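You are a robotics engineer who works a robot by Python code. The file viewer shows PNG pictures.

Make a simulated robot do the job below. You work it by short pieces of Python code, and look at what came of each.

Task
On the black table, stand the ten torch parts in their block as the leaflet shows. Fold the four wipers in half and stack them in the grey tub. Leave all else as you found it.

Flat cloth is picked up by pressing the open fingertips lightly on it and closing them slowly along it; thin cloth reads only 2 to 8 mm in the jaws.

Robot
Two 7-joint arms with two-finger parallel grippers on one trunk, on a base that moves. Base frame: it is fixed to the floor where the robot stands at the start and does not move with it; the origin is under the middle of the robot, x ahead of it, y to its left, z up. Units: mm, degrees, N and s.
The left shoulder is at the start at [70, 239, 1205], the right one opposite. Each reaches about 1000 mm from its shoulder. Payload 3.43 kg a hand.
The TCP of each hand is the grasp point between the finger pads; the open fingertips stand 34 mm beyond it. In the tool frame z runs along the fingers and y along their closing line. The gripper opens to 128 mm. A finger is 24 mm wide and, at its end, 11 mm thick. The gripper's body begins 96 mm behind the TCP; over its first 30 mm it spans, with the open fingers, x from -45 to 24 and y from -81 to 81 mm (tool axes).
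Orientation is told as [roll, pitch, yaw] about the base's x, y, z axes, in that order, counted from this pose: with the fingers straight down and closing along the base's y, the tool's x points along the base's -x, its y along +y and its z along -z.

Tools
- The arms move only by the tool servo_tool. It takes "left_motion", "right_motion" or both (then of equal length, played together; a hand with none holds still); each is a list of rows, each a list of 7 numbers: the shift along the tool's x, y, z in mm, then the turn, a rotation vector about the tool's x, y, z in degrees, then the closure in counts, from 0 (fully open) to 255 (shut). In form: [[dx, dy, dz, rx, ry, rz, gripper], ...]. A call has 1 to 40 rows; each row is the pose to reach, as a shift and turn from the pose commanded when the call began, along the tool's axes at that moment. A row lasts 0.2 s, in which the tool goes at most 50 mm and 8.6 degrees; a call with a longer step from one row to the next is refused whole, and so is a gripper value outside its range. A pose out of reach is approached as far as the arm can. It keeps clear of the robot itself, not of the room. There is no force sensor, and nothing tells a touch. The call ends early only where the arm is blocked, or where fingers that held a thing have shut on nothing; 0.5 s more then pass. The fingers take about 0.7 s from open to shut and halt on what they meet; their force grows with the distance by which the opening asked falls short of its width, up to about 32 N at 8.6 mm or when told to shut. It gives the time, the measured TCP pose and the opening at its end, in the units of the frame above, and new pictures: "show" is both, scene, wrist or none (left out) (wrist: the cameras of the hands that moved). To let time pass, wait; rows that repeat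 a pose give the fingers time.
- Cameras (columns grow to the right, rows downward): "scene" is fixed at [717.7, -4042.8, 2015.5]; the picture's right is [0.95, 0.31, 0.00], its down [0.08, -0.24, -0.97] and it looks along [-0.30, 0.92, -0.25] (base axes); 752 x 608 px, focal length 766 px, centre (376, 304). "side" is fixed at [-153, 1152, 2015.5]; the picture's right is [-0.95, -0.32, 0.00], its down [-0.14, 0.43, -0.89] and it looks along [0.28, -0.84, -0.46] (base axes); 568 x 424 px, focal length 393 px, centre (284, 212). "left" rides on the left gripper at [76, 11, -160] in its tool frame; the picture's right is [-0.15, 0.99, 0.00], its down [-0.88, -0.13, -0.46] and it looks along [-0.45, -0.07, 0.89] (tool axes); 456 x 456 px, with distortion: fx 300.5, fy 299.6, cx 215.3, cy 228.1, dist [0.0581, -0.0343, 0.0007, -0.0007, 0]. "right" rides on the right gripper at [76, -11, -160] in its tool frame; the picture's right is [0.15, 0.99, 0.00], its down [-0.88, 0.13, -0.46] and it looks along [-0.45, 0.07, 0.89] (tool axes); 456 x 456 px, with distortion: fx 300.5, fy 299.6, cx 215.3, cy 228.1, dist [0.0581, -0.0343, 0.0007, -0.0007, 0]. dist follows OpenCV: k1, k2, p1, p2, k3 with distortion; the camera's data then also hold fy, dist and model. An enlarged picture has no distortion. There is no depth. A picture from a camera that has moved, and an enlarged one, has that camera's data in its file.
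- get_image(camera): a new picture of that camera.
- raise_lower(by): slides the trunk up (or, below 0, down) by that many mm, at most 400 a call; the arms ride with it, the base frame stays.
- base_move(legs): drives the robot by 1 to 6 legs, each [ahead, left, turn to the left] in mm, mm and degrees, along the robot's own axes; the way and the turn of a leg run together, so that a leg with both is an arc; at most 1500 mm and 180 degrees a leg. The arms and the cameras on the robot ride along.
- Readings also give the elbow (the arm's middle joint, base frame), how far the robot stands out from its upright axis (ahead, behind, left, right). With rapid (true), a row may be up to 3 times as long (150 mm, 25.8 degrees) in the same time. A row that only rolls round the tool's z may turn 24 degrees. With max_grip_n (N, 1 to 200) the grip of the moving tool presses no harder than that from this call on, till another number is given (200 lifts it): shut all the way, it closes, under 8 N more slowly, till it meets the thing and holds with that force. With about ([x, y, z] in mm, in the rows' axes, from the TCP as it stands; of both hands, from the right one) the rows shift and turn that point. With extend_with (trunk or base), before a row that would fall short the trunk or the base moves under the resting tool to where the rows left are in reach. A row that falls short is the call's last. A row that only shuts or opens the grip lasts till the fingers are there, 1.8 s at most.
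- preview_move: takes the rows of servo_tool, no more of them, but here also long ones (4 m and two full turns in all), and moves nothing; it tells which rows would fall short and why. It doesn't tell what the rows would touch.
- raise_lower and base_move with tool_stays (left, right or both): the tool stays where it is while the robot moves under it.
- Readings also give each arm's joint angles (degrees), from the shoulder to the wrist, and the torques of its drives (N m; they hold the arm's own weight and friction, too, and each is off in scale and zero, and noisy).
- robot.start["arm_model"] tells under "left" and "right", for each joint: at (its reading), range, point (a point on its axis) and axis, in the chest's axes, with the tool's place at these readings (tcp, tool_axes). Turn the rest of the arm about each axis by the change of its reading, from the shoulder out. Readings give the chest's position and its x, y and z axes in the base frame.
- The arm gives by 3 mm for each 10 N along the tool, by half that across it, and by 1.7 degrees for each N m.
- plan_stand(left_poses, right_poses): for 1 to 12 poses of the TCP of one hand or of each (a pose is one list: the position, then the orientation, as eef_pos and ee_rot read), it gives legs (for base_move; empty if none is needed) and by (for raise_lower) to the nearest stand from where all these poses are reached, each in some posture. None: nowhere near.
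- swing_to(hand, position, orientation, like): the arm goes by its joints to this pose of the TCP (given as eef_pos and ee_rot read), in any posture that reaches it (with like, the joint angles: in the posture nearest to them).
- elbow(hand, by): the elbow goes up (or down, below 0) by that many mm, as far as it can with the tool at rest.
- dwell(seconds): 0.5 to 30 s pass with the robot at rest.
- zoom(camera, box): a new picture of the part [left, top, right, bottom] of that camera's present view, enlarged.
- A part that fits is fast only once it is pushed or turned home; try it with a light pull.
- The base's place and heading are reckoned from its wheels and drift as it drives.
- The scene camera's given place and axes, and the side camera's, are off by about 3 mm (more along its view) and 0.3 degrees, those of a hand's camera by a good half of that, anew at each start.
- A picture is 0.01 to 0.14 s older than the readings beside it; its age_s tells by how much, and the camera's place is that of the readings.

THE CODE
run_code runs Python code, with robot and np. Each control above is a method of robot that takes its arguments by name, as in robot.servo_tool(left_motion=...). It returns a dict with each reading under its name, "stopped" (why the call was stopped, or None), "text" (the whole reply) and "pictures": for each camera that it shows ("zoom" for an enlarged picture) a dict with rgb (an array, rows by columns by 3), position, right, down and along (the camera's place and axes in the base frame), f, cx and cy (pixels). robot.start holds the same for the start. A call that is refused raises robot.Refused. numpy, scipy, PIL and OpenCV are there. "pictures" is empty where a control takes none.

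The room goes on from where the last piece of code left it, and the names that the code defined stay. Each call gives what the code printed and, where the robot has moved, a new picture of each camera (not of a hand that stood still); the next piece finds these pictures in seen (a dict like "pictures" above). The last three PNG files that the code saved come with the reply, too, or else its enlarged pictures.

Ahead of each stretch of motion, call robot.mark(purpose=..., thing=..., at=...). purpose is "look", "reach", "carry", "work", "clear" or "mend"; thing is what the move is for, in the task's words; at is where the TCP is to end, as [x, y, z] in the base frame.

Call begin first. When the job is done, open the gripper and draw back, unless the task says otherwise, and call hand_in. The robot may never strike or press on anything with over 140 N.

Request:
begin()

```text
The code runs in /workdir/runs/start0.
time: 0.0
left_eef_pos: [710.2, -2.0, 1013.6]
left_ee_rot: [0.0, 0.1, 0.1]
left_finger_gap: 128.2
left_joint angles: [90.0, 7.6, -81.5, 65.3, 86.3, -97.6, 57.5]
left_joint torques: [32.44, -1.05, 8.3, 0.47, -0.11, -0.04, 0.14]
left_elbow: [499.0, 264.0, 1209.0]
right_eef_pos: [387.2, -453.3, 1081.6]
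right_ee_rot: [0.1, 0.0, 0.1]
right_finger_gap: 128.2
right_joint angles: [0.4, 116.1, 1.6, 129.4, 111.7, -75.2, 36.8]
right_joint torques: [7.73, 17.4, 8.23, -3.72, -0.22, 0.04, 0.02]
right_elbow: [101.0, -624.0, 1394.0]
trunk travel left (down, up): [-685.0, 255.0]
robot x, y, heading: [3.4, -0.4, 0.1]
stands out: [760.0, 300.0, 340.0, 710.0]
chest position: [4.4, -2.2, 1204.4]
chest axes: [[1.0, 0.0001, -0.0037], [0.0, 1.0, 0.0018], [0.0037, -0.0018, 1.0]]
at 0 s; pictures: scene, right, left, side
```

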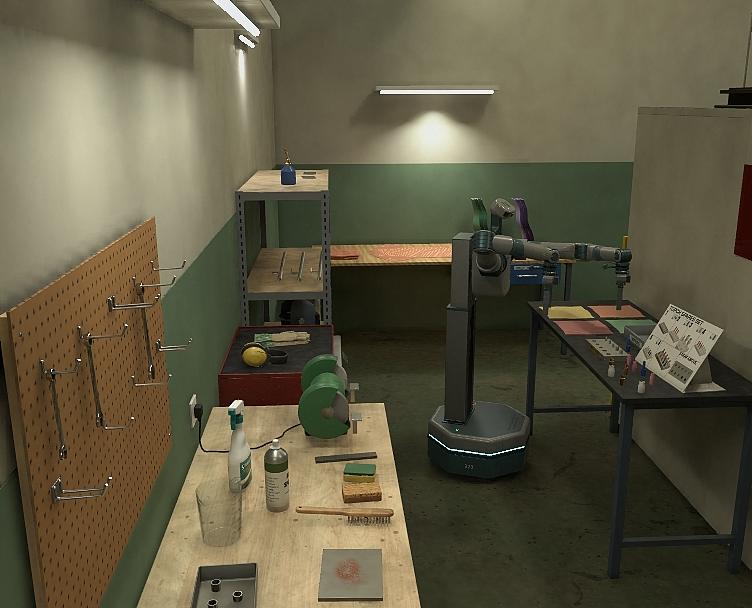

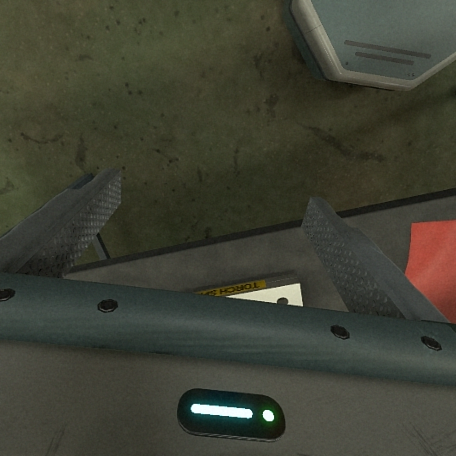

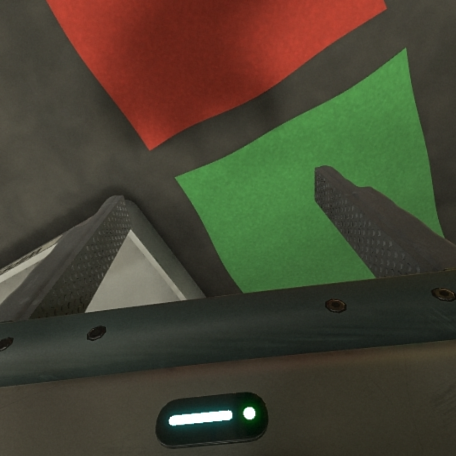

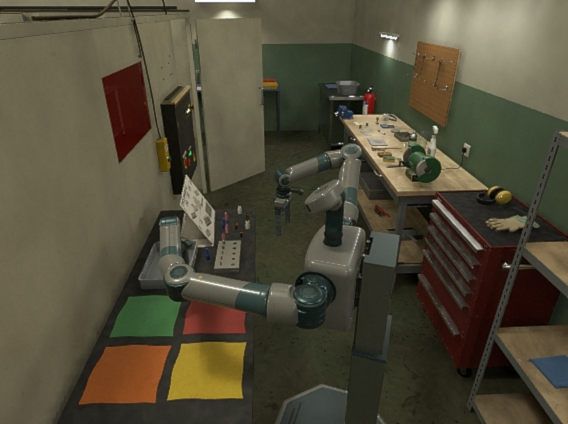

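```python
import numpy as np, cv2
from PIL import Image
print(robot.start.keys())
print(robot.start['text'] if 'text' in robot.start else '')
print(robot.start['arm_model'])
r=robot.zoom(camera='scene',box=[625,295,745,405]); z1=r['pictures']['zoom']
print({k:v for k,v in z1.items() if k!='rgb'}, z1['rgb'].shape)
r=robot.zoom(camera='scene',box=[570,310,680,410]); z2=r['pictures']['zoom']
r=robot.zoom(camera='side',box=[170,170,270,280]); z3=r['pictures']['zoom']
```

```text
dict_keys(['stopped', 'text', 'time', 'left_eef_pos', 'left_ee_rot', 'left_finger_gap', 'left_joint angles', 'left_joint torques', 'left_elbow', 'right_eef_pos', 'right_ee_rot', 'right_finger_gap', 'right_joint angles', 'right_joint torques', 'right_elbow', 'trunk travel left (down, up)', 'robot x, y, heading', 'stands out', 'chest position', 'chest axes', 'pictures', 'arm_model'])
time: 0.0
left_eef_pos: [710.2, -2.0, 1013.6]
left_ee_rot: [0.0, 0.1, 0.1]
left_finger_gap: 128.2
left_joint angles: [90.0, 7.6, -81.5, 65.3, 86.3, -97.6, 57.5]
left_joint torques: [32.44, -1.05, 8.3, 0.47, -0.11, -0.04, 0.14]
left_elbow: [499.0, 264.0, 1209.0]
right_eef_pos: [387.2, -453.3, 1081.6]
right_ee_rot: [0.1, 0.0, 0.1]
right_finger_gap: 128.2
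right_joint angles: [0.4, 116.1, 1.6, 129.4, 111.7, -75.2, 36.8]
right_joint torques: [7.73, 17.4, 8.23, -3.72, -0.22, 0.04, 0.02]
right_elbow: [101.0, -624.0, 1394.0]
trunk travel left (down, up): [-685.0, 255.0]
robot x, y, heading: [3.4, -0.4, 0.1]
stands out: [760.0, 300.0, 340.0, 710.0]
chest position: [4.4, -2.2, 1204.4]
chest axes: [[1.0, 0.0001, -0.0037], [0.0, 1.0, 0.0018], [0.0037, -0.0018, 1.0]]
{'left': {'at': [89.98, 7.6, -81.5, 65.32, 86.31, -97.57, 57.54], 'range': [[-66.0, 170.0], [-23.0, 147.0], [-147.0, 147.0], [2.0, 144.0], [-164.0, 164.0], [-115.0, 115.0], [-172.0, 172.0]], 'point': [[65.6, 165.5, 0.3], [65.6, 241.6, 0.2], [193.0, 258.6, 0.6], [494.5, 266.3, 6.4], [579.4, 193.6, 19.2], [701.3, 2.4, 50.7], [701.6, 2.2, -4.3]], 'axis': [[0.0, -1.0, 0.0018], [-0.0033, 0.0018, 1.0], [-0.9912, -0.1322, -0.003], [0.0228, -0.1483, -0.9887], [-0.5323, 0.8353, -0.1375], [-0.843, -0.5378, -0.0038], [-0.0064, 0.0029, 1.0]], 'slides': [False, False, False, False, False, False, False], 'tcp': [702.8, 1.7, -185.3], 'tool_axes': [[-1.0, -0.0014, -0.0064], [-0.0014, 1.0, -0.0029], [0.0064, -0.0029, -1.0]]}, 'right': {'at': [0.4, 116.05, 1.59, 129.41, 111.69, -75.16, 36.81], 'range': [[-66.0, 170.0], [-23.0, 147.0], [-147.0, 147.0], [2.0, 144.0], [-164.0, 164.0], [-115.0, 115.0], [-172.0, 172.0]], 'point': [[65.6, -161.1, 0.9], [65.6, -237.2, 1.0], [65.0, -352.6, 57.7], [96.2, -621.4, 191.1], [200.3, -581.3, 175.7], [377.7, -448.7, 118.0], [378.0, -448.9, 63.0]], 'axis': [[0.0, -1.0, 0.0018], [-0.9999, 0.0, -0.0106], [-0.0047, -0.8976, 0.4408], [-0.0374, 0.4407, 0.8969], [0.775, 0.5794, -0.2524], [0.6, -0.8, 0.006], [0.0067, -0.0026, -1.0]], 'slides': [False, False, False, False, False, False, False], 'tcp': [379.2, -449.3, -118.0], 'tool_axes': [[-1.0, -0.001, -0.0067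], [-0.001, 1.0, -0.0026], [0.0067, -0.0026, -1.0]]}}
{'position': array([  717.7, -4042.8,  2015.5]), 'right': array([0.9503, 0.3113, 0.    ]), 'down': array([ 0.0789, -0.2409, -0.9673]), 'along': array([-0.3012,  0.9193, -0.2535]), 'f': 4232.5, 'cx': -1326.3, 'cy': 49.7, 'age_s': 0.091} (608, 752, 3)
at 0 s; pictures: 002_zoom.png, 003_zoom.png, 004_zoom.png
```

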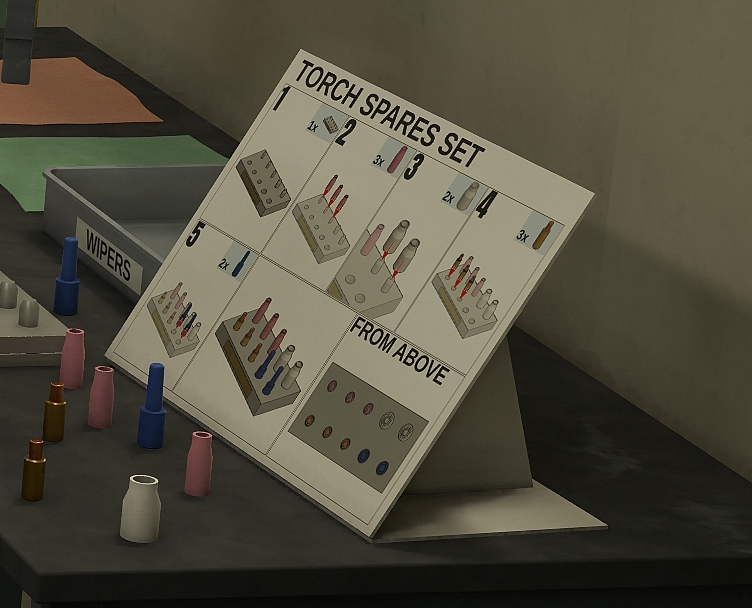

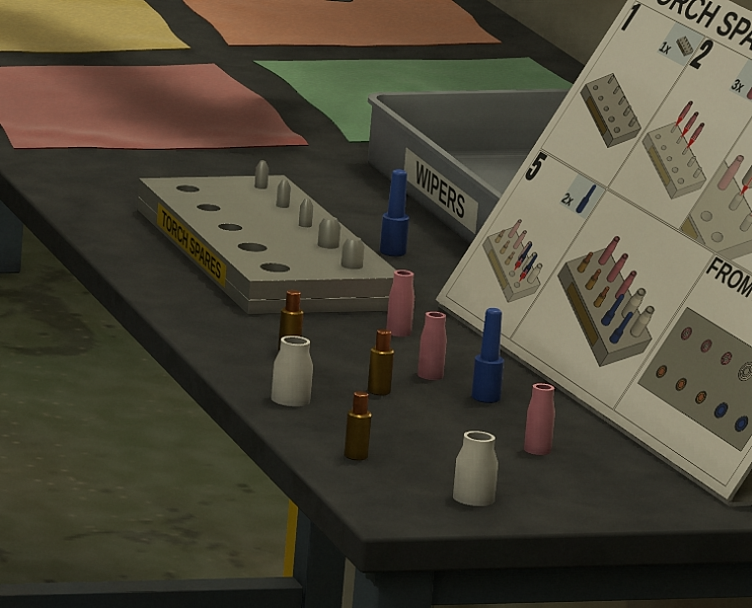

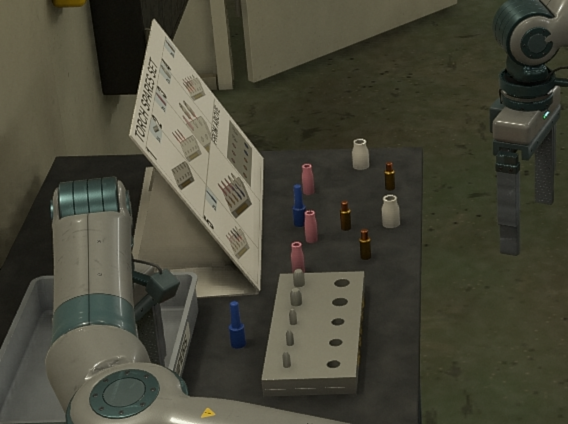

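```python
def Z(cam,box,name=None):
    r=robot.zoom(camera=cam,box=box); p=r['pictures']['zoom']
    return p
a=Z('scene',[660,305,720,365]); b=Z('scene',[636,335,686,385]); c=Z('scene',[665,345,710,390])
```

```text
at 0 s; pictures: 005_zoom.png, 006_zoom.png, 007_zoom.png
```

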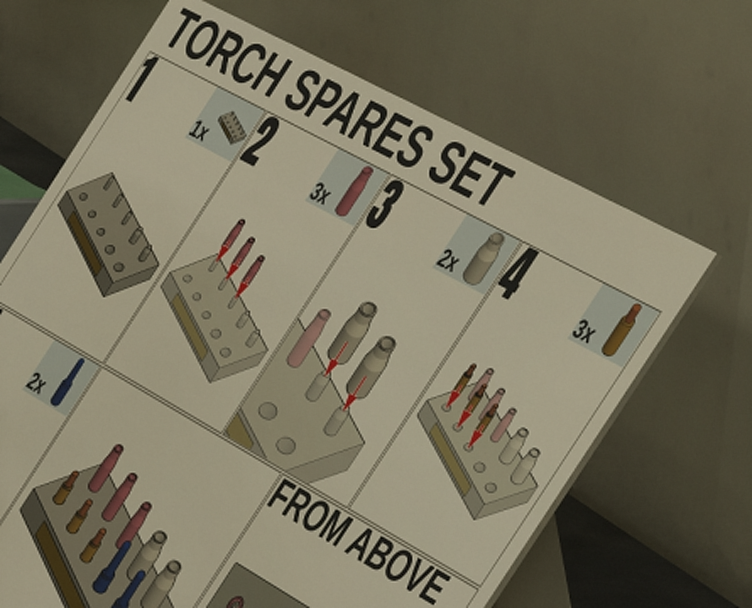

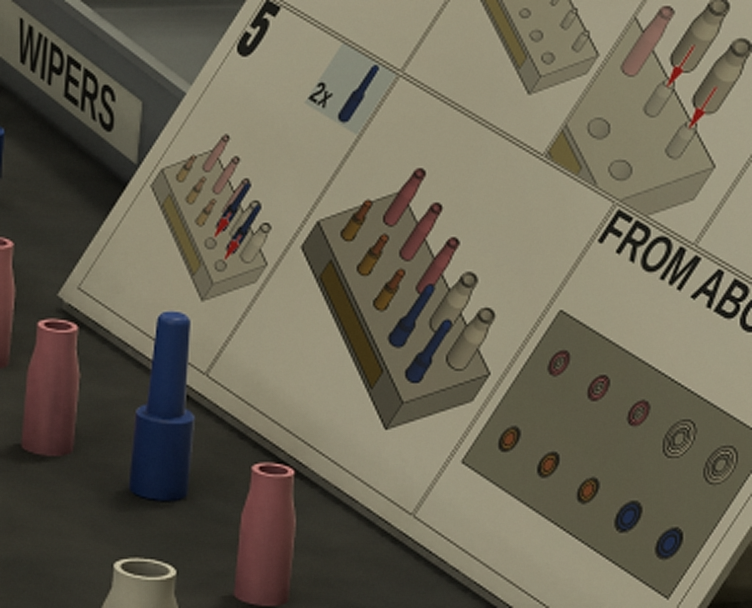

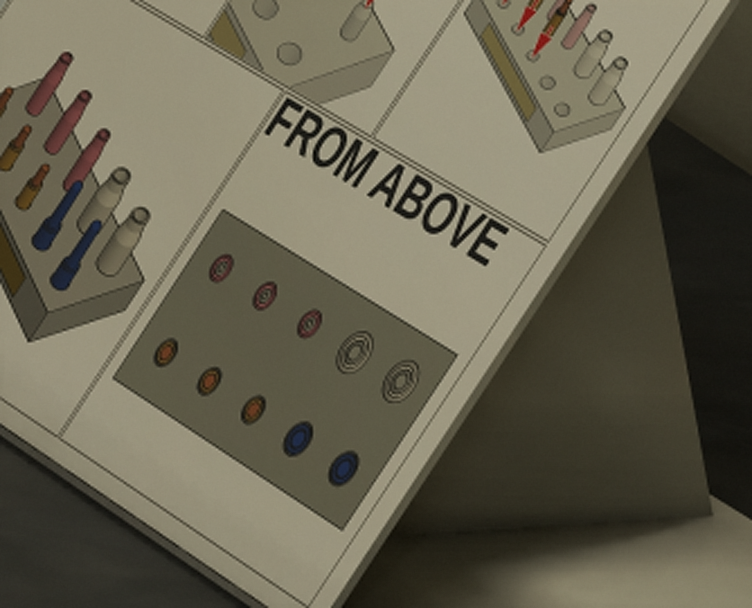

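```python
A=Z('scene',[580,325,660,400]); B=Z('side',[200,196,266,272]); C=Z('side',[60,230,280,424])
for p in (A,B,C): print({k:v for k,v in p.items() if k!='rgb'}, p['rgb'].shape)
```

```text
{'position': array([  717.7, -4042.8,  2015.5]), 'right': array([0.9503, 0.3113, 0.    ]), 'down': array([ 0.0789, -0.2409, -0.9673]), 'along': array([-0.3012,  0.9193, -0.2535]), 'f': 6207.6, 'cx': -1602.0, 'cy': -170.2, 'age_s': 0.091} (608, 752, 3)
{'position': array([-153. , 1152. , 2015.5]), 'right': array([-0.9481, -0.3179,  0.    ]), 'down': array([-0.1449,  0.4321, -0.8901]), 'along': array([ 0.2829, -0.8439, -0.4558]), 'f': 2190.9, 'cx': 568.5, 'cy': 89.3, 'age_s': 0.067} (424, 568, 3)
{'position': array([-153. , 1152. , 2015.5]), 'right': array([-0.9481, -0.3179,  0.    ]), 'down': array([-0.1449,  0.4321, -0.8901]), 'along': array([ 0.2829, -0.8439, -0.4558]), 'f': 858.3, 'cx': 533.2, 'cy': -39.3, 'age_s': 0.067} (424, 568, 3)
at 0 s; pictures: 008_zoom.png, 009_zoom.png, 010_zoom.png
```

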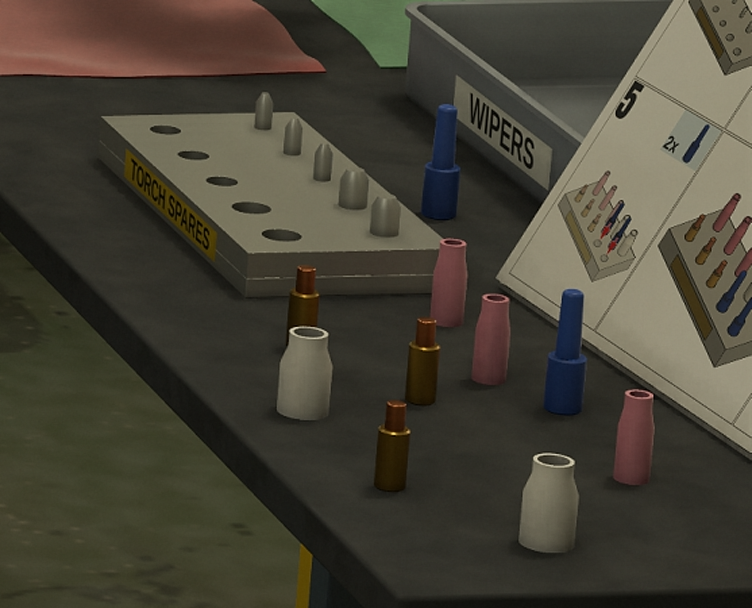

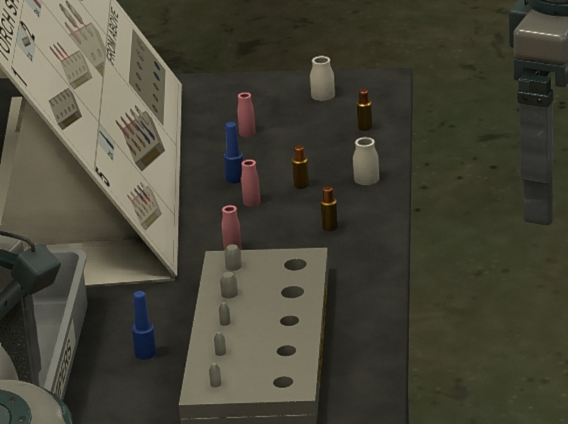

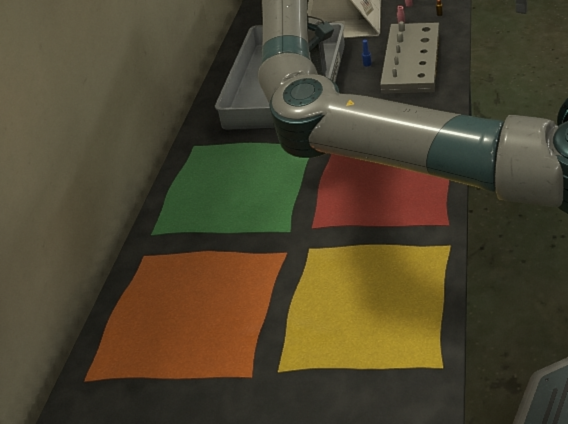

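```python
def ray(p,u,v):
    if 'dist' in p and p.get('dist') is not None:
        K=np.array([[p['f'],0,p['cx']],[0,p.get('fy',p['f']),p['cy']],[0,0,1.]])
        x,y=cv2.undistortPoints(np.array([[[u,v]]],float),K,np.array(p['dist'],float))[0,0]
    else:
        x=(u-p['cx'])/p['f']; y=(v-p['cy'])/p['f']
    d=np.array(p['along'])+x*np.array(p['right'])+y*np.array(p['down'])
    return np.array(p['position'],float), d/np.linalg.norm(d)
def tri(*obs):
    M=np.zeros((3,3)); b=np.zeros(3); rs=[]
    for p,u,v in obs:
        o,d=ray(p,u,v); P=np.eye(3)-np.outer(d,d); M+=P; b+=P@o; rs.append((o,P))
    X=np.linalg.solve(M,b)
    return X,[float(np.linalg.norm(P@(X-o))) for o,P in rs]
def onz(p,u,v,z):
    o,d=ray(p,u,v); return o+d*(z-o[2])/d[2]
def proj(p,X):
    X=np.atleast_2d(np.array(X,float))-np.array(p['position'])
    c=np.stack([X@np.array(p['right']),X@np.array(p['down']),X@np.array(p['along'])],1)
    if 'dist' in p and p.get('dist') is not None:
        K=np.array([[p['f'],0,p['cx']],[0,p.get('fy',p['f']),p['cy']],[0,0,1.]])
        return cv2.projectPoints(c,np.zeros(3),np.zeros(3),K,np.array(p['dist'],float))[0][:,0].squeeze()
    return np.stack([p['cx']+p['f']*c[:,0]/c[:,2],p['cy']+p['f']*c[:,1]/c[:,2]],1).squeeze()
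np.set_printoptions(precision=1,suppress=True,linewidth=160)
F={'h1':((165.5,130),(283,382)),'h2':((194,155.5),(286,351)),'h3':((222,181.5),(289,321)),'h4':((251.5,208),(292,292)),'h5':((281.5,235),(295,264.5)),
'p1top':((264,93),(215,363)),'p2top':((293.5,118),(220,333)),'p3top':((323,143),(224,303)),'p4top':((353,169),(228.5,273)),'p5top':((385.5,196),(232.5,246)),
'pinkA':((453,243),(230.5,209)),'pinkB':((495.5,298),(249,163)),'pinkC':((639,394.5),(245.5,96)),
'whiteA':((309,332),(365,142.5)),'whiteB':((553.5,460),(321,60.5)),
'brassA':((306.5,269),(328,189.5)),'brassB':((426.5,321),(299,148)),'brassC':((396,404),(364,91.5)),
'blueA':((447,106),(139,294)),'blueB':((573,291),(231,124)),
'blk_c1':((101,116),(317,401)),'blk_c2':((247,252),(328,248)),'blk_c3':((295,113),(180,404)),'tablecorner':((398,598),(412,69)),'blkbot':((246,296),(327,270))}
T={}
for k,(a,b) in F.items():
    X,e=tri((A,*a),(B,*b)); T[k]=X; print(k,X,np.array(e))
print(robot.start['pictures']['left'].keys())
```

```text
h1 [ 612.5 -310.8  888.3] [5.3 5.3]
h2 [ 631.2 -357.1  888. ] [5.3 5.3]
h3 [ 649.5 -403.6  888. ] [4.9 4.9]
h4 [ 667.9 -450.4  888.1] [4.7 4.7]
h5 [ 686.2 -496.7  888.2] [4.6 4.6]
p1top [ 667.5 -289.8  910.5] [5.2 5.2]
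p2top [ 685.7 -335.6  910. ] [5.4 5.4]
p3top [ 704.2 -381.7  910.3] [4.9 4.9]
p4top [ 722.6 -429.5  910.9] [4.3 4.3]
p5top [ 741.3 -475.9  910.7] [4.4 4.4]
pinkA [ 778.3 -544.7  907.8] [4.9 4.9]
pinkB [ 801.6 -636.1  908. ] [4.3 4.3]
pinkC [ 872.9 -774.   907.6] [4.3 4.3]
whiteA [ 706.3 -718.9  905.9] [4.3 4.3]
whiteB [ 830.7 -883.7  905.8] [3.4 3.4]
brassA [ 701.8 -612.9  906.8] [4.5 4.5]
brassB [ 766.5 -683.8  907. ] [4. 4.]
brassC [ 752.9 -825.7  907.1] [3.9 3.9]
blueA [ 771.7 -345.8  928.6] [5.2 5.2]
blueB [ 839.6 -674.3  928.4] [4.2 4.2]
blk_c1 [ 572.8 -294.1  888.1] [6.4 6.4]
blk_c2 [ 668.4 -535.2  888.4] [4.8 4.8]
blk_c3 [ 685.3 -252.   888.1] [6. 6.]
tablecorner [ 760.2 -981.5  859.6] [3.4 3.4]
blkbot [ 670.2 -534.8  862.3] [4.3 4.3]
dict_keys(['position', 'right', 'down', 'along', 'f', 'cx', 'cy', 'fy', 'dist', 'model', 'age_s', 'rgb'])
at 0 s; pictures: none, as the robot has not moved
```

```python
D=Z('scene',[520,280,680,370]); E=Z('side',[70,280,270,420]); G=Z('side',[120,220,230,310])
print({k:v for k,v in robot.start['pictures']['left'].items() if k!='rgb'})
print({k:v for k,v in robot.start['pictures']['right'].items() if k!='rgb'})
```

```text
{'position': array([ 634.9,    9.1, 1173.4]), 'right': array([0.1, 1. , 0. ]), 'down': array([ 0.9, -0.1,  0.5]), 'along': array([ 0.4, -0.1, -0.9]), 'f': 300.5, 'cx': 215.3, 'cy': 228.1, 'fy': 299.6, 'dist': array([ 0.1, -0. ,  0. , -0. ,  0. ]), 'model': 'radial', 'age_s': 0.033}
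{'position': array([ 310.6, -464.8, 1241.1]), 'right': array([-0.1,  1. ,  0. ]), 'down': array([0.9, 0.1, 0.5]), 'along': array([ 0.4,  0.1, -0.9]), 'f': 300.5, 'cx': 215.3, 'cy': 228.1, 'fy': 299.6, 'dist': array([ 0.1, -0. ,  0. , -0. ,  0. ]), 'model': 'radial', 'age_s': 0.038}
at 0 s; pictures: 011_zoom.png, 012_zoom.png, 013_zoom.png
```

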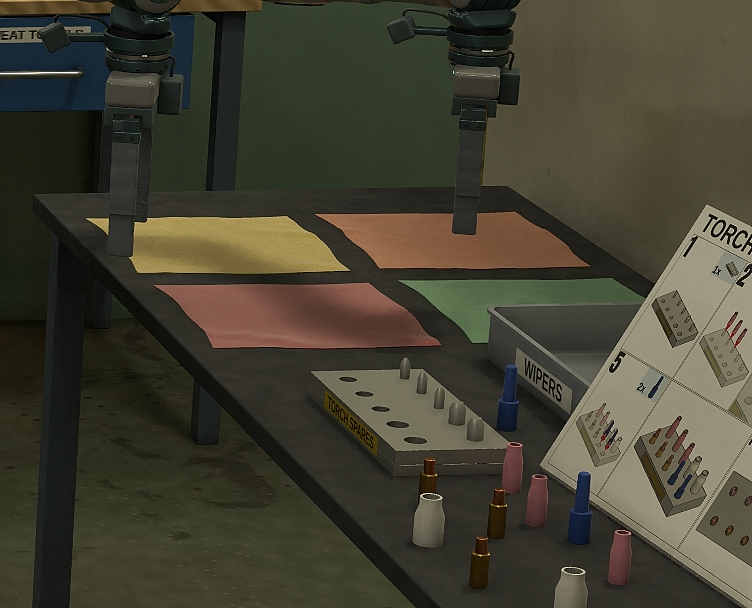

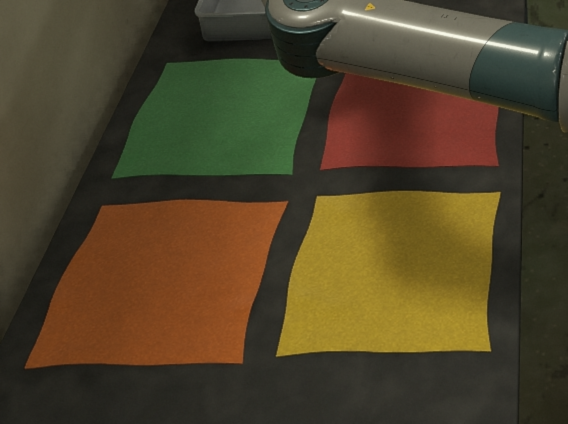

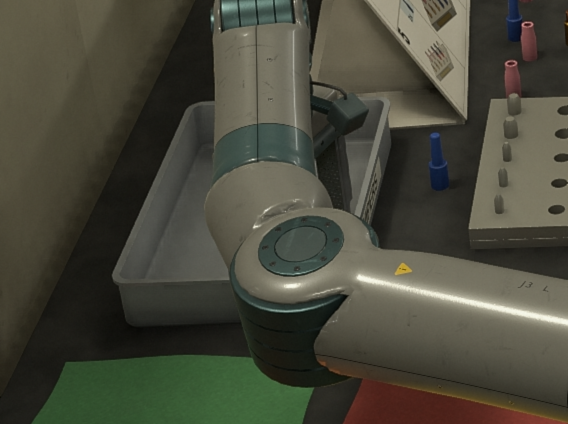

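```python
L0=robot.start['pictures']['left']; R0=robot.start['pictures']['right']
W={'yel_nearL':((87,219),(491,351)),'yel_farL':((289,216),(276,356)),'yel_farR':((350,270),(317,196)),'yel_nearR':((138,273),(500,192)),
'org_nearL':((315,214),(243,363)),'org_farL':((517,211),(25,368)),'org_farR':((590,266),(102,206)),'org_nearR':((380,267),(288,201)),
'red_nearL':((154,285),(498,166)),'red_farL':((370,282),(320,169)),'grn_nearL':((398,280),(293,174)),'grn_farL':((613,278),(112,178))}
for k,(a,b) in W.items():
    X,e=tri((D,*a),(E,*b)); T[k]=X; print(k,X,np.array(e), onz(E,*b,860), onz(D,*a,860))
print('red farR',tri((D,441,345),(L0,150,150)), onz(L0,150,150,860))
print('red farL',tri((E,320,169),(L0,386,9)), onz(L0,386,9,860))
print('grn nearL',tri((E,293,174),(L0,406,47)), onz(L0,406,47,860))
print('grn nearR',tri((D,473,343),(L0,175,178)), onz(L0,175,178,860))
print('grn farR',onz(E,166,63,860))
print('red nearR',onz(D,214,347,860), onz(R0,411,223,860))
print('tub near L rim',tri((D,489,308),(L0,125,199)))
for nm,uv in dict(farL=(114,278),farR=(190,103),nearR=(389,95)).items():
    print(nm,onz(G,*uv,915),onz(G,*uv,925))
print('table', onz(D,34,195,860),onz(D,510,186,860), onz(E,518,424,860), onz(E,523,30,860), onz(E,0,342,860),onz(E,165,10,860))
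```

```text
yel_nearL [266.4 357.6 863.7] [7.9 7.9] [259.5 355.  860. ] [271.9 380.3 860. ]
yel_farL [504.  442.9 863.9] [8.8 8.8] [496.2 441.5 860. ] [510.6 473.8 860. ]
yel_farR [590.  210.3 864.3] [7. 7.] [584.5 208.3 860. ] [595.5 238.9 860. ]
yel_nearR [354.  124.9 864.2] [6.2 6.2] [349.2 121.7 860. ] [358.  147.4 860. ]
org_nearL [534.7 463.1 863.9] [8.4 8.4] [527.4 461.7 860. ] [541.  494.1 860. ]
org_farL [773.2 548.2 864. ] [10. 10.] [763.7 547.8 860. ] [781.8 588.5 860. ]
org_farR [859.1 316.9 863. ] [7.5 7.5] [851.9 317.  860. ] [866. 346. 860.]
org_nearR [622.8 231.1 865. ] [7.5 7.5] [617.2 228.8 860. ] [628.7 263.7 860. ]
red_nearL [376.7  80.1 863.6] [6.4 6.4] [371.5  77.4 860. ] [381.1 100.7 860. ]
red_farL [614.2 164.2 863.9] [7.6 7.6] [607.7 162.7 860. ] [620.3 192.4 860. ]
grn_nearL [645.  184.3 863.6] [7.5 7.5] [638.6 183.2 860. ] [651.1 211.6 860. ]
grn_farL [883.3 269.6 862.6] [8.3 8.3] [874.6 270.4 860. ] [891.  299.2 860. ]
red farR (array([699.6, -65.8, 864.4]), [6.389260254640853, 6.389260254640777]) [694.  -66.9 860. ]
red farL (array([609.1, 159.9, 857. ]), [0.6136026492691856, 0.6136026492692943]) [608.9 158.1 860. ]
grn nearL (array([640.2, 180.5, 856.9]), [0.5191548250354238, 0.5191548250354452]) [639.7 178.5 860. ]
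grn nearR (array([732.7, -46.9, 863.7]), [6.738026054712712, 6.738026054712756]) [726.8 -47.7 860. ]
grn farR [964.9  38.7 860. ]
red nearR [ 468.5 -132.   860. ] [ 454.9 -167.3  860. ]
tub near L rim (array([739. , -87.9, 913.8]), [14.076411315040735, 14.0764113150405])
farL [948.9 -30.1 915. ] [938.9 -19.3 925. ]
farR [1073.  -333.5  915. ] [1061.9 -320.   925. ]
nearR [ 867.5 -420.9  915. ] [ 858.2 -406.6  925. ]
table [193.5 480.3 860. ] [772.4 718.8 860. ] [193.8 430.  860. ] [ 456.4 -221.3  860. ] [818.2 529.5 860. ] [1057.7  -77.7  860. ]
at 0 s; pictures: none, as the robot has not moved
```

```python
Fz=Z('right',[290,180,456,346]); Fs=Z('side',[268,180,312,240]); Fc=Z('scene',[605,245,645,315])
```

```text
at 0 s; pictures: 014_zoom.png, 015_zoom.png, 016_zoom.png
```

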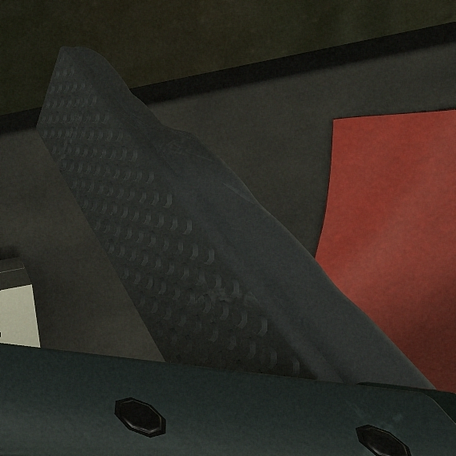

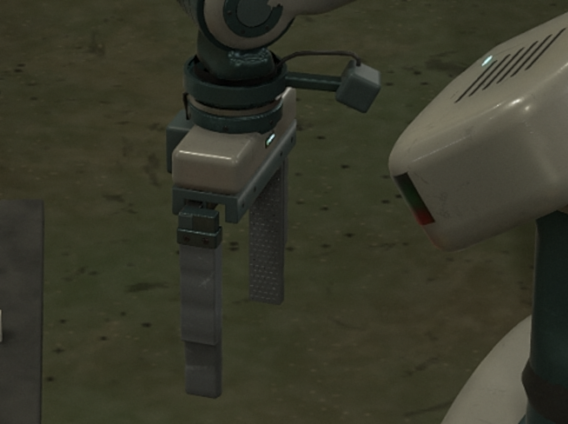

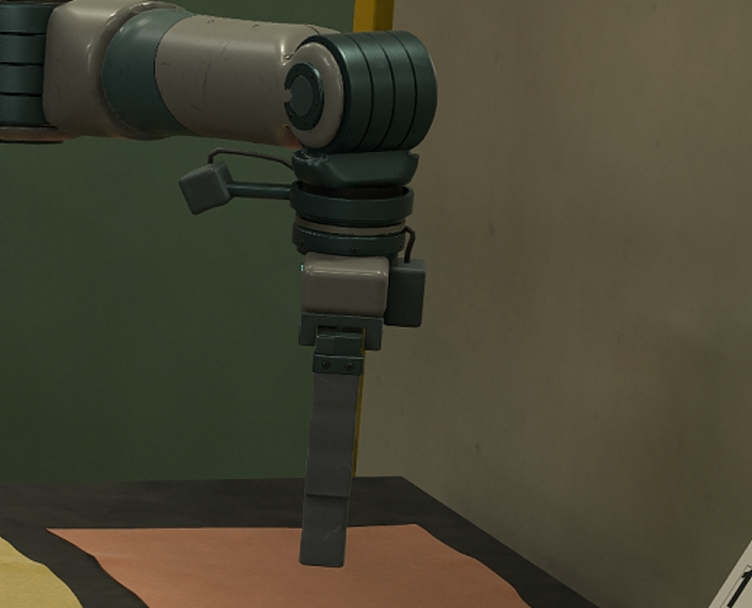

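```python
from scipy.spatial.transform import Rotation as Rot, Slerp
R0m=np.diag([-1.,1,-1])
def rpy2R(r): return Rot.from_euler('xyz',r,degrees=True).as_matrix()@R0m
def R2rpy(R): return Rot.from_matrix(R@R0m).as_euler('xyz',degrees=True)
st=robot.start
Rr=rpy2R(st['right_ee_rot']); pr=np.array(st['right_eef_pos'])
def ontoolx(p,u,v,pos,R,x):
    o,d=ray(p,u,v); o=R.T@(o-pos); d=R.T@d; return o+d*(x-o[0])/d[0]
for uv in [(60,47),(80,47),(97,53),(128,90),(160,124),(190,133),(250,190),(262,207),(350,305),(430,385),(200,250),(320,380)]:
    print(uv,ontoolx(Fz,*uv,pr,Rr,12))
print(ontoolx(Fz,36,124,pr,Rr,-12), ontoolx(Fz,164,360,pr,Rr,-12))
print('cam in tool',Rr.T@(R0['position']-pr), Rr.T@R0['along'])
Rl=rpy2R(st['left_ee_rot']); pl=np.array(st['left_eef_pos'])
print('pred fingertip in scene zoom',proj(Fc,[pl+Rl@np.array([x,-64-8,34]) for x in (12,-12)]))
print('pred fingertip in side zoom',proj(Fs,[pr+Rr@np.array([x,64+8,34]) for x in (12,-12)]))
print('pred right tip in scene D',proj(D,[pr+Rr@np.array([x,-64-8,34]) for x in (12,-12)]))
help(robot.servo_tool); help(robot.base_move); help(robot.mark)
```

```text
(60, 47) [12.  63.9 34. ]
(80, 47) [12.  69.7 36.2]
(97, 53) [12.  73.2 33.5]
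(128, 90) [12.  72.9 10.9]
(160, 124) [12.  73.6 -6. ]
(190, 133) [12.  79.  -8.6]
(250, 190) [ 12.   80.6 -30.7]
(262, 207) [ 12.   79.8 -36.6]
(350, 305) [ 12.   79.3 -63.4]
(430, 385) [ 12.   80.3 -79.3]
(200, 250) [ 12.   61.  -53.5]
(320, 380) [ 12.   64.4 -80.8]
[-12.   65.9  39.4] [-12.   64.7 -51.1]
cam in tool [  76.6  -11.1 -159.5] [-0.4  0.1  0.9]
pred fingertip in scene zoom [[279.8 587.9]
 [322.4 591.3]]
pred fingertip in side zoom [[222.1 406.3]
 [188.8 400.6]]
pred right tip in scene D [[ 96.5 267.6]
 [121.  269.6]]
Help on function call in module __main__:

call(**given)

Help on function call in module __main__:

call(**given)

Help on function call in module __main__:

call(**given)
at 0 s; pictures: none, as the robot has not moved
```

```python
TH=21.8
def Rz(a): return Rot.from_euler('z',a,degrees=True).as_matrix()
def t2b(p): return Rz(TH)@np.array(p,float)
def b2t(p): return (Rz(TH).T@np.array(p,float).T).T
def legto(cur,goal):
    th=goal[2]-cur[2]; d=np.array([goal[0]-cur[0],goal[1]-cur[1],0.])
    h=np.radians(th/2); s=np.sinc(h/np.pi)
    v=Rz(-(cur[2]+th/2))@d/s
    return [float(v[0]),float(v[1]),float(th)]
g=t2b([-20,-550,0]); leg=legto(st['robot x, y, heading'],[g[0],g[1],TH]); print(g,leg)
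robot.mark(purpose='reach',thing='torch parts',at=t2b([367,-1003,1082]).tolist())
r=robot.base_move(legs=[leg],tool_stays='left'); print(r['text']); last=r
```

```text
[ 185.7 -518.1    0. ] [81.11047042418214, -546.1524121696069, 21.7]
time: 11.3
left_eef_pos: [709.6, -10.1, 1013.9]
left_ee_rot: [0.2, -0.2, 0.3]
left_finger_gap: 128.2
left_joint angles: [88.2, 40.5, -79.2, 85.1, 87.4, -99.2, 22.9]
left_joint torques: [27.63, 0.52, 9.53, -0.09, -0.17, -0.2, 0.1]
left_elbow: [385.0, 86.0, 1198.0]
right_eef_pos: [708.2, -803.9, 1081.4]
right_ee_rot: [0.1, 0.1, 21.8]
right_finger_gap: 128.2
right_joint angles: [0.4, 116.0, 1.6, 129.2, 111.9, -75.3, 36.5]
right_joint torques: [7.81, 17.58, 8.46, -4.31, -0.25, 0.03, -0.03]
right_elbow: [506.0, -1069.0, 1392.0]
trunk travel left (down, up): [-684.0, 256.0]
robot x, y, heading: [182.9, -526.2, 21.6]
stands out: [740.0, 300.0, 570.0, 710.0]
chest position: [185.0, -525.8, 1203.1]
chest axes: [[0.9291, 0.3699, -0.0034], [-0.3699, 0.9291, 0.001], [0.0036, 0.0004, 1.0]]
at 11 s; pictures: scene, right, left, side
```

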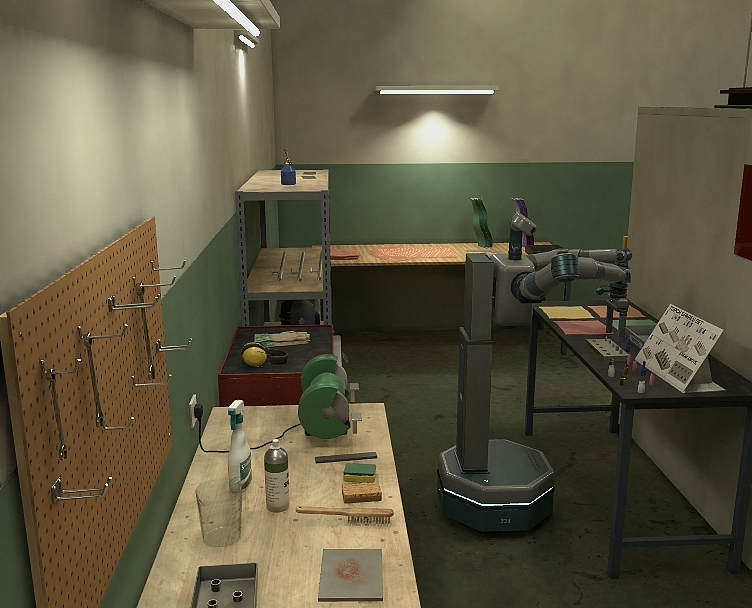

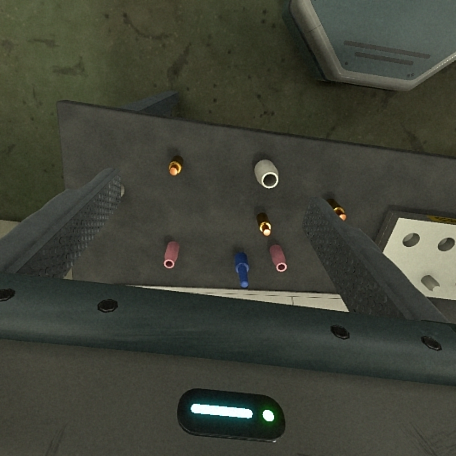

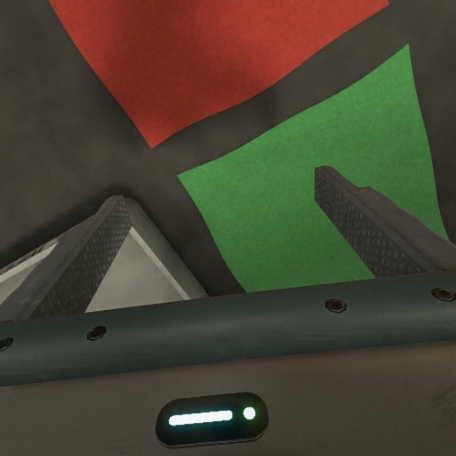

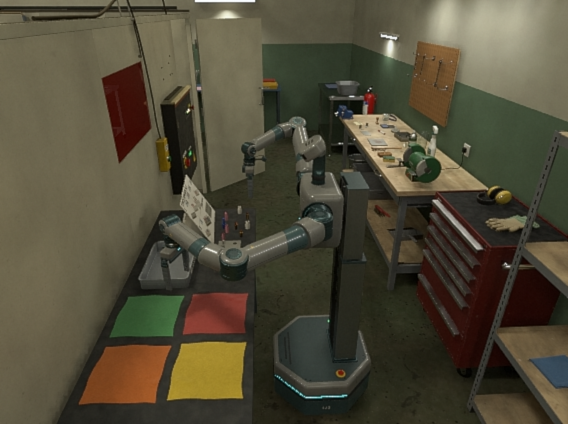

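```python
V1=seen['right']; L1=seen['left']
V1a=Z('right',[150,140,302,292]); V1b=Z('right',[304,170,456,322]); V1c=Z('right',[210,205,300,295])
np.set_printoptions(precision=4); print({k:v for k,v in V1a.items() if k!='rgb'}); np.set_printoptions(precision=1)
print(last['right_eef_pos'],last['right_ee_rot'])
```

```text
{'position': array([ 641.7, -842.7, 1241. ]), 'right': array([-0.5037,  0.8639,  0.0034]), 'down': array([0.7704, 0.4474, 0.4542]), 'along': array([ 0.3909,  0.2314, -0.8909]), 'f': 901.7, 'cx': 196.0, 'cy': 264.0, 'age_s': 0.036}
[708.2, -803.9, 1081.4] [0.1, 0.1, 21.8]
at 11 s; pictures: 019_zoom.png, 020_zoom.png, 021_zoom.png
```

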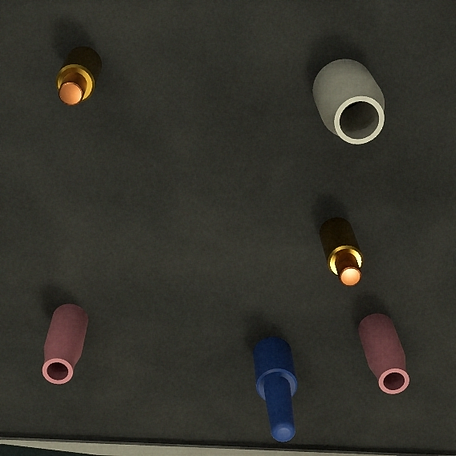

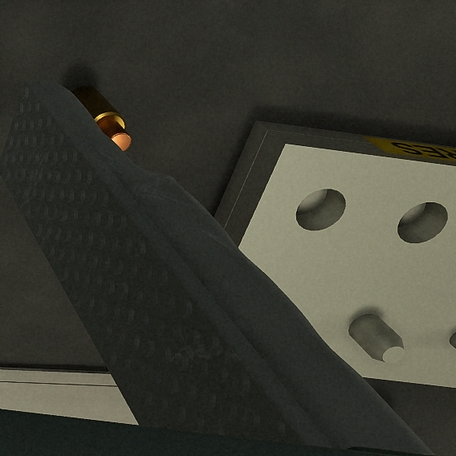

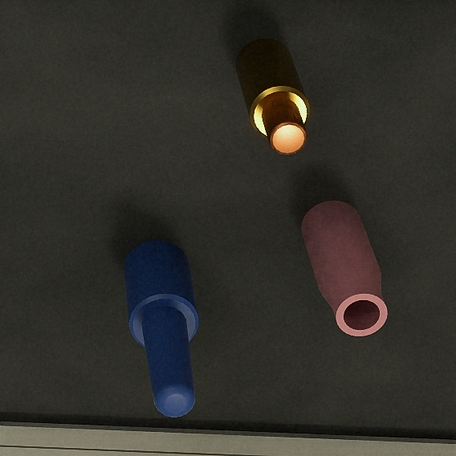

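```python
o1={'brassC':(V1a,70.5,93.5),'whiteA':(V1a,359.5,120),'brassB':(V1a,350,276.5),'pinkC':(V1a,57.5,371),'pinkB':(V1a,394,381.5),'blueB':(V1a,283,432),'brassA':(V1b,121,141.5),'h5':(V1b,320.5,209.5),'h4':(V1b,422.5,222.5),'p5top':(V1b,393.5,355)}
for dz in (0,-3):
  for k,(p,u,v) in o1.items():
    X=onz(p,u,v,T[k][2]+dz); print(k,b2t(X),b2t(T[k]),b2t(X-T[k]))
  print()
for uv in [(20,438),(440,455)]: print('leaflet edge',b2t(onz(V1a,*uv,858)))
print('table corner',b2t(onz(V1,57,101,857)),b2t(onz(V1,455,158,857)))
```

```text
brassC [  386.3 -1052.3   907.1] [  392.4 -1046.3   907.1] [-6.1 -6.1  0. ]
whiteA [ 380.8 -941.2  905.9] [ 388.8 -929.8  905.9] [ -8.  -11.4   0. ]
brassB [ 447.6 -929.9  907. ] [ 457.7 -919.6  907. ] [-10.1 -10.3   0. ]
pinkC [  512.2 -1047.4   907.6] [  523.  -1042.8   907.6] [-10.9  -4.5   0. ]
pinkB [ 495.8 -899.   908. ] [ 508.  -888.3  908. ] [-12.2 -10.7   0. ]
blueB [ 515.1 -947.4  928.4] [ 529.1 -937.9  928.4] [-14.   -9.5   0. ]
brassA [ 413.7 -843.4  906.8] [ 424.  -829.7  906.8] [-10.4 -13.7   0. ]
h5 [ 440.2 -733.9  888.2] [ 452.6 -716.   888.2] [-12.5 -17.9   0. ]
h4 [ 439.9 -685.3  888.1] [ 452.9 -666.2  888.1] [-13.  -19.1   0. ]
p5top [ 497.3 -686.   910.7] [ 511.6 -717.2  910.7] [-14.3  31.2   0. ]

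brassC [  387.2 -1052.6   904.1] [  392.4 -1046.3   907.1] [-5.2 -6.4 -3. ]
whiteA [ 381.7 -940.5  902.9] [ 388.8 -929.8  905.9] [ -7.1 -10.7  -3. ]
brassB [ 449.1 -929.1  904. ] [ 457.7 -919.6  907. ] [-8.6 -9.5 -3. ]
pinkC [  514.3 -1047.6   904.6] [  523.  -1042.8   907.6] [-8.8 -4.8 -3. ]
pinkB [ 497.8 -897.9  905. ] [ 508.  -888.3  908. ] [-10.3  -9.6  -3. ]
blueB [ 517.4 -946.7  925.4] [ 529.1 -937.9  928.4] [-11.8  -8.8  -3. ]
brassA [ 414.9 -841.8  903.8] [ 424.  -829.7  906.8] [ -9.2 -12.1  -3. ]
h5 [ 441.5 -731.5  885.2] [ 452.6 -716.   888.2] [-11.1 -15.4  -3. ]
h4 [ 441.2 -682.5  885.1] [ 452.9 -666.2  888.1] [-11.7 -16.3  -3. ]
p5top [ 499.3 -683.   907.7] [ 511.6 -717.2  910.7] [-12.3  34.2  -3. ]

leaflet edge [  591.4 -1067.6   858. ]
leaflet edge [ 570.4 -844.7  858. ]
table corner [  338.8 -1196.5   857. ] [ 333.9 -706.4  857. ]
at 11 s; pictures: none, as the robot has not moved
```

```python
def cnt(gap): return float(np.clip(round(255*(1-gap/128.)),0,255))
GR={'left':0.,'right':0.}
def pose(h,r=None):
    r=r or last
    return np.array(r[h+'_eef_pos'],float), rpy2R(r[h+'_ee_rot'])
def Rt(yaw=0,tilt=0,roll=0):
    # orientation in the table frame: yaw about z, then tilt about table Y, roll about table X
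    return Rz(TH)@Rot.from_euler('x',roll,degrees=True).as_matrix()@Rot.from_euler('y',tilt,degrees=True).as_matrix()@Rz(yaw)@R0m
def blend(P,rad):
    # polyline -> dense rounded curve, with the waypoint index as parameter
    P=[np.array(p,float) for p in P]; n=len(P)
    if np.isscalar(rad): rad=[rad]*n
    pts=[P[0]]; par=[0.]; cur=P[0]; cp=0.
    def line(a,b,pa,pb):
        for t in np.linspace(0,1,41)[1:]: pts.append(a+(b-a)*t); par.append(pa+(pb-pa)*t)
    for i in range(1,n-1):
        l0=max(np.linalg.norm(P[i]-P[i-1]),1e-6); l1=max(np.linalg.norm(P[i+1]-P[i]),1e-6)
        f0=min(rad[i]/l0,0.5 if i>1 else 0.9); f1=min(rad[i]/l1,0.5 if i<n-2 else 0.9)
        a=P[i]+(P[i-1]-P[i])*f0; b=P[i]+(P[i+1]-P[i])*f1
        line(cur,a,cp,i-f0)
        for t in np.linspace(0,1,41)[1:]:
            pts.append((1-t)**2*a+2*t*(1-t)*P[i]+t*t*b); par.append((1-t)**2*(i-f0)+2*t*(1-t)*i+t*t*(i+f1))
        cur=b; cp=i+f1
    line(cur,P[-1],cp,n-1.)
    return np.array(pts),np.array(par)
def ease(n,ramp):
    t=(np.arange(n)+.5); v=np.minimum(1,np.minimum(t/ramp,(n-t)/ramp)); v=np.sin(v*np.pi/2)
    s=np.cumsum(v); return s/s[-1]
def plan(h,wps,vmax=42,wmax=7.5,rad=40,ramp=2.0,n=None,start=None):
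    # wps: list of (position in table frame, R or None, grip or None); gives list of (pos base, R, grip)
    p0,Ra=start[:2] if start else pose(h)
    P=[p0]; Rs=[Ra]; Gs=[start[2] if start else GR[h]]
    for p,R,g in wps:
        P.append(t2b(p)); Rs.append(Rs[-1] if R is None else R); Gs.append(Gs[-1] if g is None else g)
    pts,par=blend(P,rad)
    sl=Slerp(np.arange(len(P)),Rot.from_matrix(np.array(Rs))); RR=sl(np.clip(par,0,len(P)-1))
    dl=np.linalg.norm(np.diff(pts,axis=0),axis=1); da=np.degrees((RR[:-1].inv()*RR[1:]).magnitude())
    c=np.r_[0,np.cumsum(np.maximum(dl/vmax,da/wmax)+1e-7)]
    if n is None:
        n=max(1,int(np.ceil(c[-1])))
        while np.diff(np.r_[0,ease(n,ramp)]).max()*c[-1]>1.0: n+=1
    s=ease(n,ramp)*c[-1]; out=[]
    for x in s:
        u=float(np.clip(np.interp(x,c,par),0,len(P)-1))
        out.append((np.array([np.interp(x,c,pts[:,j]) for j in range(3)]),sl([u])[0].as_matrix(),float(np.interp(u,np.arange(len(P)),Gs))))
    return out
def torows(h,seq):
    p0,Ra=pose(h)
    return [[*map(float,Ra.T@(p-p0)),*map(float,Rot.from_matrix(Ra.T@R).as_rotvec(degrees=True)),int(round(g))] for p,R,g in seq]
def brief(r):
    s='t=%.1f stopped=%s'%(r['time'],r['stopped'])
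    for h in ('left','right'):
        p,R=pose(h,r); s+='\n %s T%s rpy%s gap %.1f q%s'%(h,b2t(p),R2rpy(Rz(TH).T@R),r[h+'_finger_gap'],np.array(r[h+'_joint angles']).round())
    print(s)
def run(left=None,right=None,**kw):
    global last
    a={}
    if left: a['left_motion']=torows('left',left)
    if right: a['right_motion']=torows('right',right)
    r=robot.servo_tool(**a,**kw); last=r
    if left: GR['left']=round(left[-1][2])
    if right: GR['right']=round(right[-1][2])
    brief(r)
    extra=[l for l in r['text'].split('\n') if not any(l.startswith(k) for k in ('time','left_','right_','trunk','robot x','stands','chest'))]
    if extra: print('\n'.join(extra))
    return r
def mark(purpose,thing,at): robot.mark(purpose=purpose,thing=thing,at=[float(x) for x in t2b(at)])
for k,(p,u,v) in o1.items(): print(k,b2t(onz(p,u,v,T[k][2]-9)))
tgt=np.array([511,-806,965.])
seq=plan('right',[([450,-900,1045],None,cnt(70)),(tgt,Rt(),cnt(42))],rad=120)
print(robot.preview_move(right_motion=torows('right',seq))['text'])
mark('reach','pink torch cup 1',tgt)
r=run(right=seq)
```

```text
brassC [  389.1 -1053.2   898.1]
whiteA [ 383.5 -939.1  896.9]
brassB [ 452.  -927.5  898. ]
pinkC [  518.4 -1048.1   898.6]
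pinkB [ 501.6 -895.7  899. ]
blueB [ 521.8 -945.2  919.4]
brassA [ 417.2 -838.6  897.8]
h5 [ 444.2 -726.6  879.2]
h4 [ 443.9 -676.8  879.1]
p5top [ 503.2 -676.9  901.7]
every row is in reach
t=14.3 stopped=None
 left T[ 654.9 -271.5 1013.7] rpy[  0.1  -0.2 -21.4] gap 128.2 q[ 88.  41. -79.  85.  88. -99.  23.]
 right T[ 509.8 -805.4  966.5] rpy[-0.1  0.  -0.1] gap 41.8 q[-54. 143.  39. 117. 106. -54.  62.]
right joints allow a turn about the tool's z of: [110.0, -230.0]
at 14 s; pictures: scene, right, side
```

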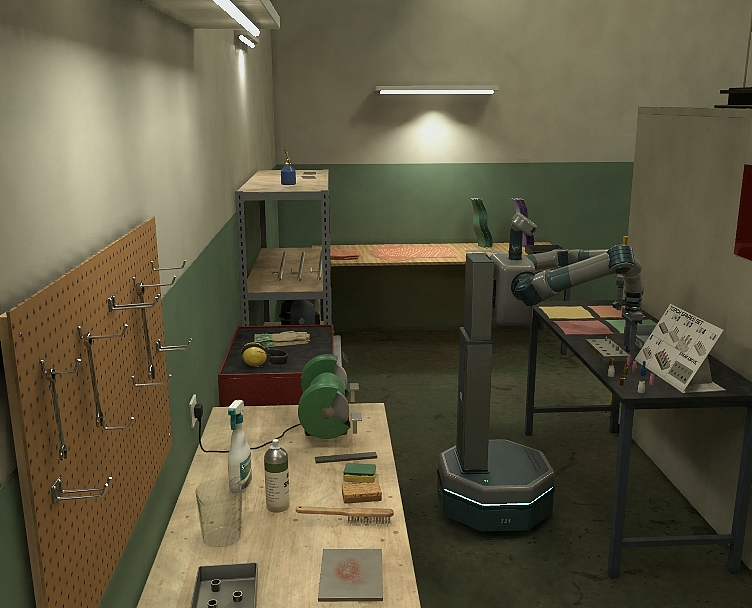

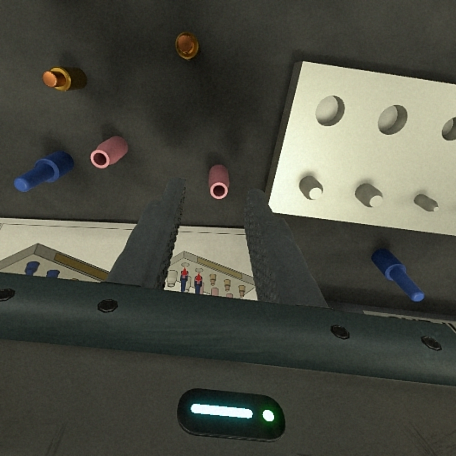

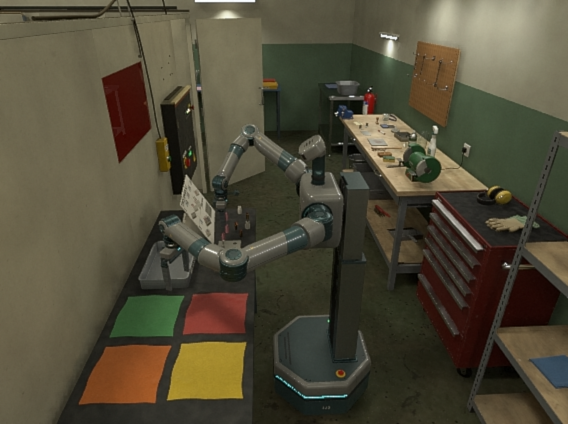

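```python
V2=seen['right']; r2=last
V2a=Z('right',[162,135,276,249]); V2b=Z('right',[296,80,448,232]); V2c=Z('right',[0,20,210,230])
```

```text
at 14 s; pictures: 025_zoom.png, 026_zoom.png, 027_zoom.png
```

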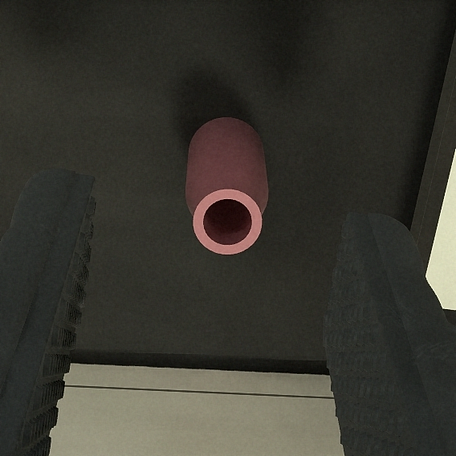

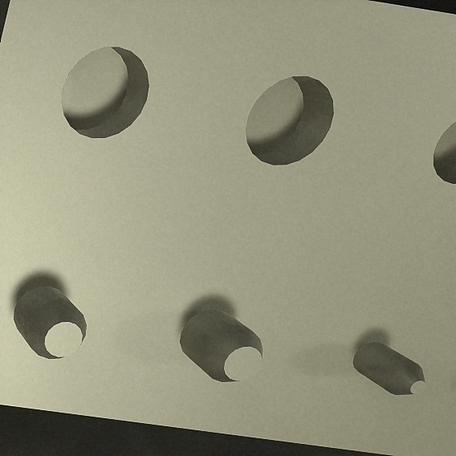

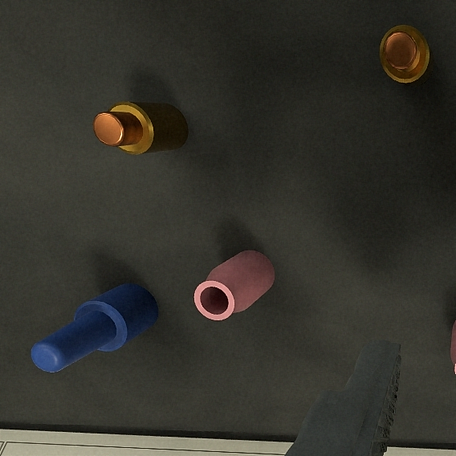

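```python
np.set_printoptions(precision=2)
o1['p4top']=o1.pop('p5top')
o2={'h5':(V2b,105.3,92.3),'h4':(V2b,290,120.5),'p5top':(V2b,63,339.5),'p4top':(V2b,243,363.5),'p3top':(V2b,418,387),'brassA':(V2c,400.5,48.5),'brassB':(V2c,108.5,128.5),'pinkB':(V2c,214.3,300),'blueB':(V2c,44,355.5),'pinkA':(V2a,227.5,222)}
for k in o2:
    if k in o1:
        X,e=tri(o1[k],o2[k]); print(k,b2t(X),np.array(e))
for z in (898,900): print('pinkA',b2t(onz(*o2['pinkA'],z)))
for k in ('p5top','p4top','p3top'): print(k,b2t(onz(*o2[k],902)))
p,R=pose('right')
# fingertip corners in tool frame
for uv in [(94,177),(348,214)]: print(ontoolx(V2a,*uv,p,R,12))
print(R.T@(V2['position']-p))
```

```text
h5 [ 445.91 -724.46  876.08] [0.5 0.5]
h4 [ 445.51 -674.54  876.14] [0.58 0.58]
p4top [ 504.75 -675.3   899.75] [0.49 0.49]
brassA [ 418.79 -837.48  895.03] [0.61 0.61]
brassB [ 454.   -926.49  894.25] [0.12 0.12]
pinkB [ 503.8  -894.52  895.65] [0.05 0.05]
blueB [ 524.87 -944.3   915.37] [0.02 0.02]
pinkA [ 514.91 -801.12  898.  ]
pinkA [ 514.19 -801.25  900.  ]
p5top [ 504.83 -726.08  902.  ]
p4top [ 504.38 -677.06  902.  ]
p3top [ 503.99 -628.15  902.  ]
[ 12.   -21.12  33.3 ]
[12.   21.83 32.89]
[  76.51  -11.05 -159.38]
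at 14 s; pictures: none, as the robot has not moved
```

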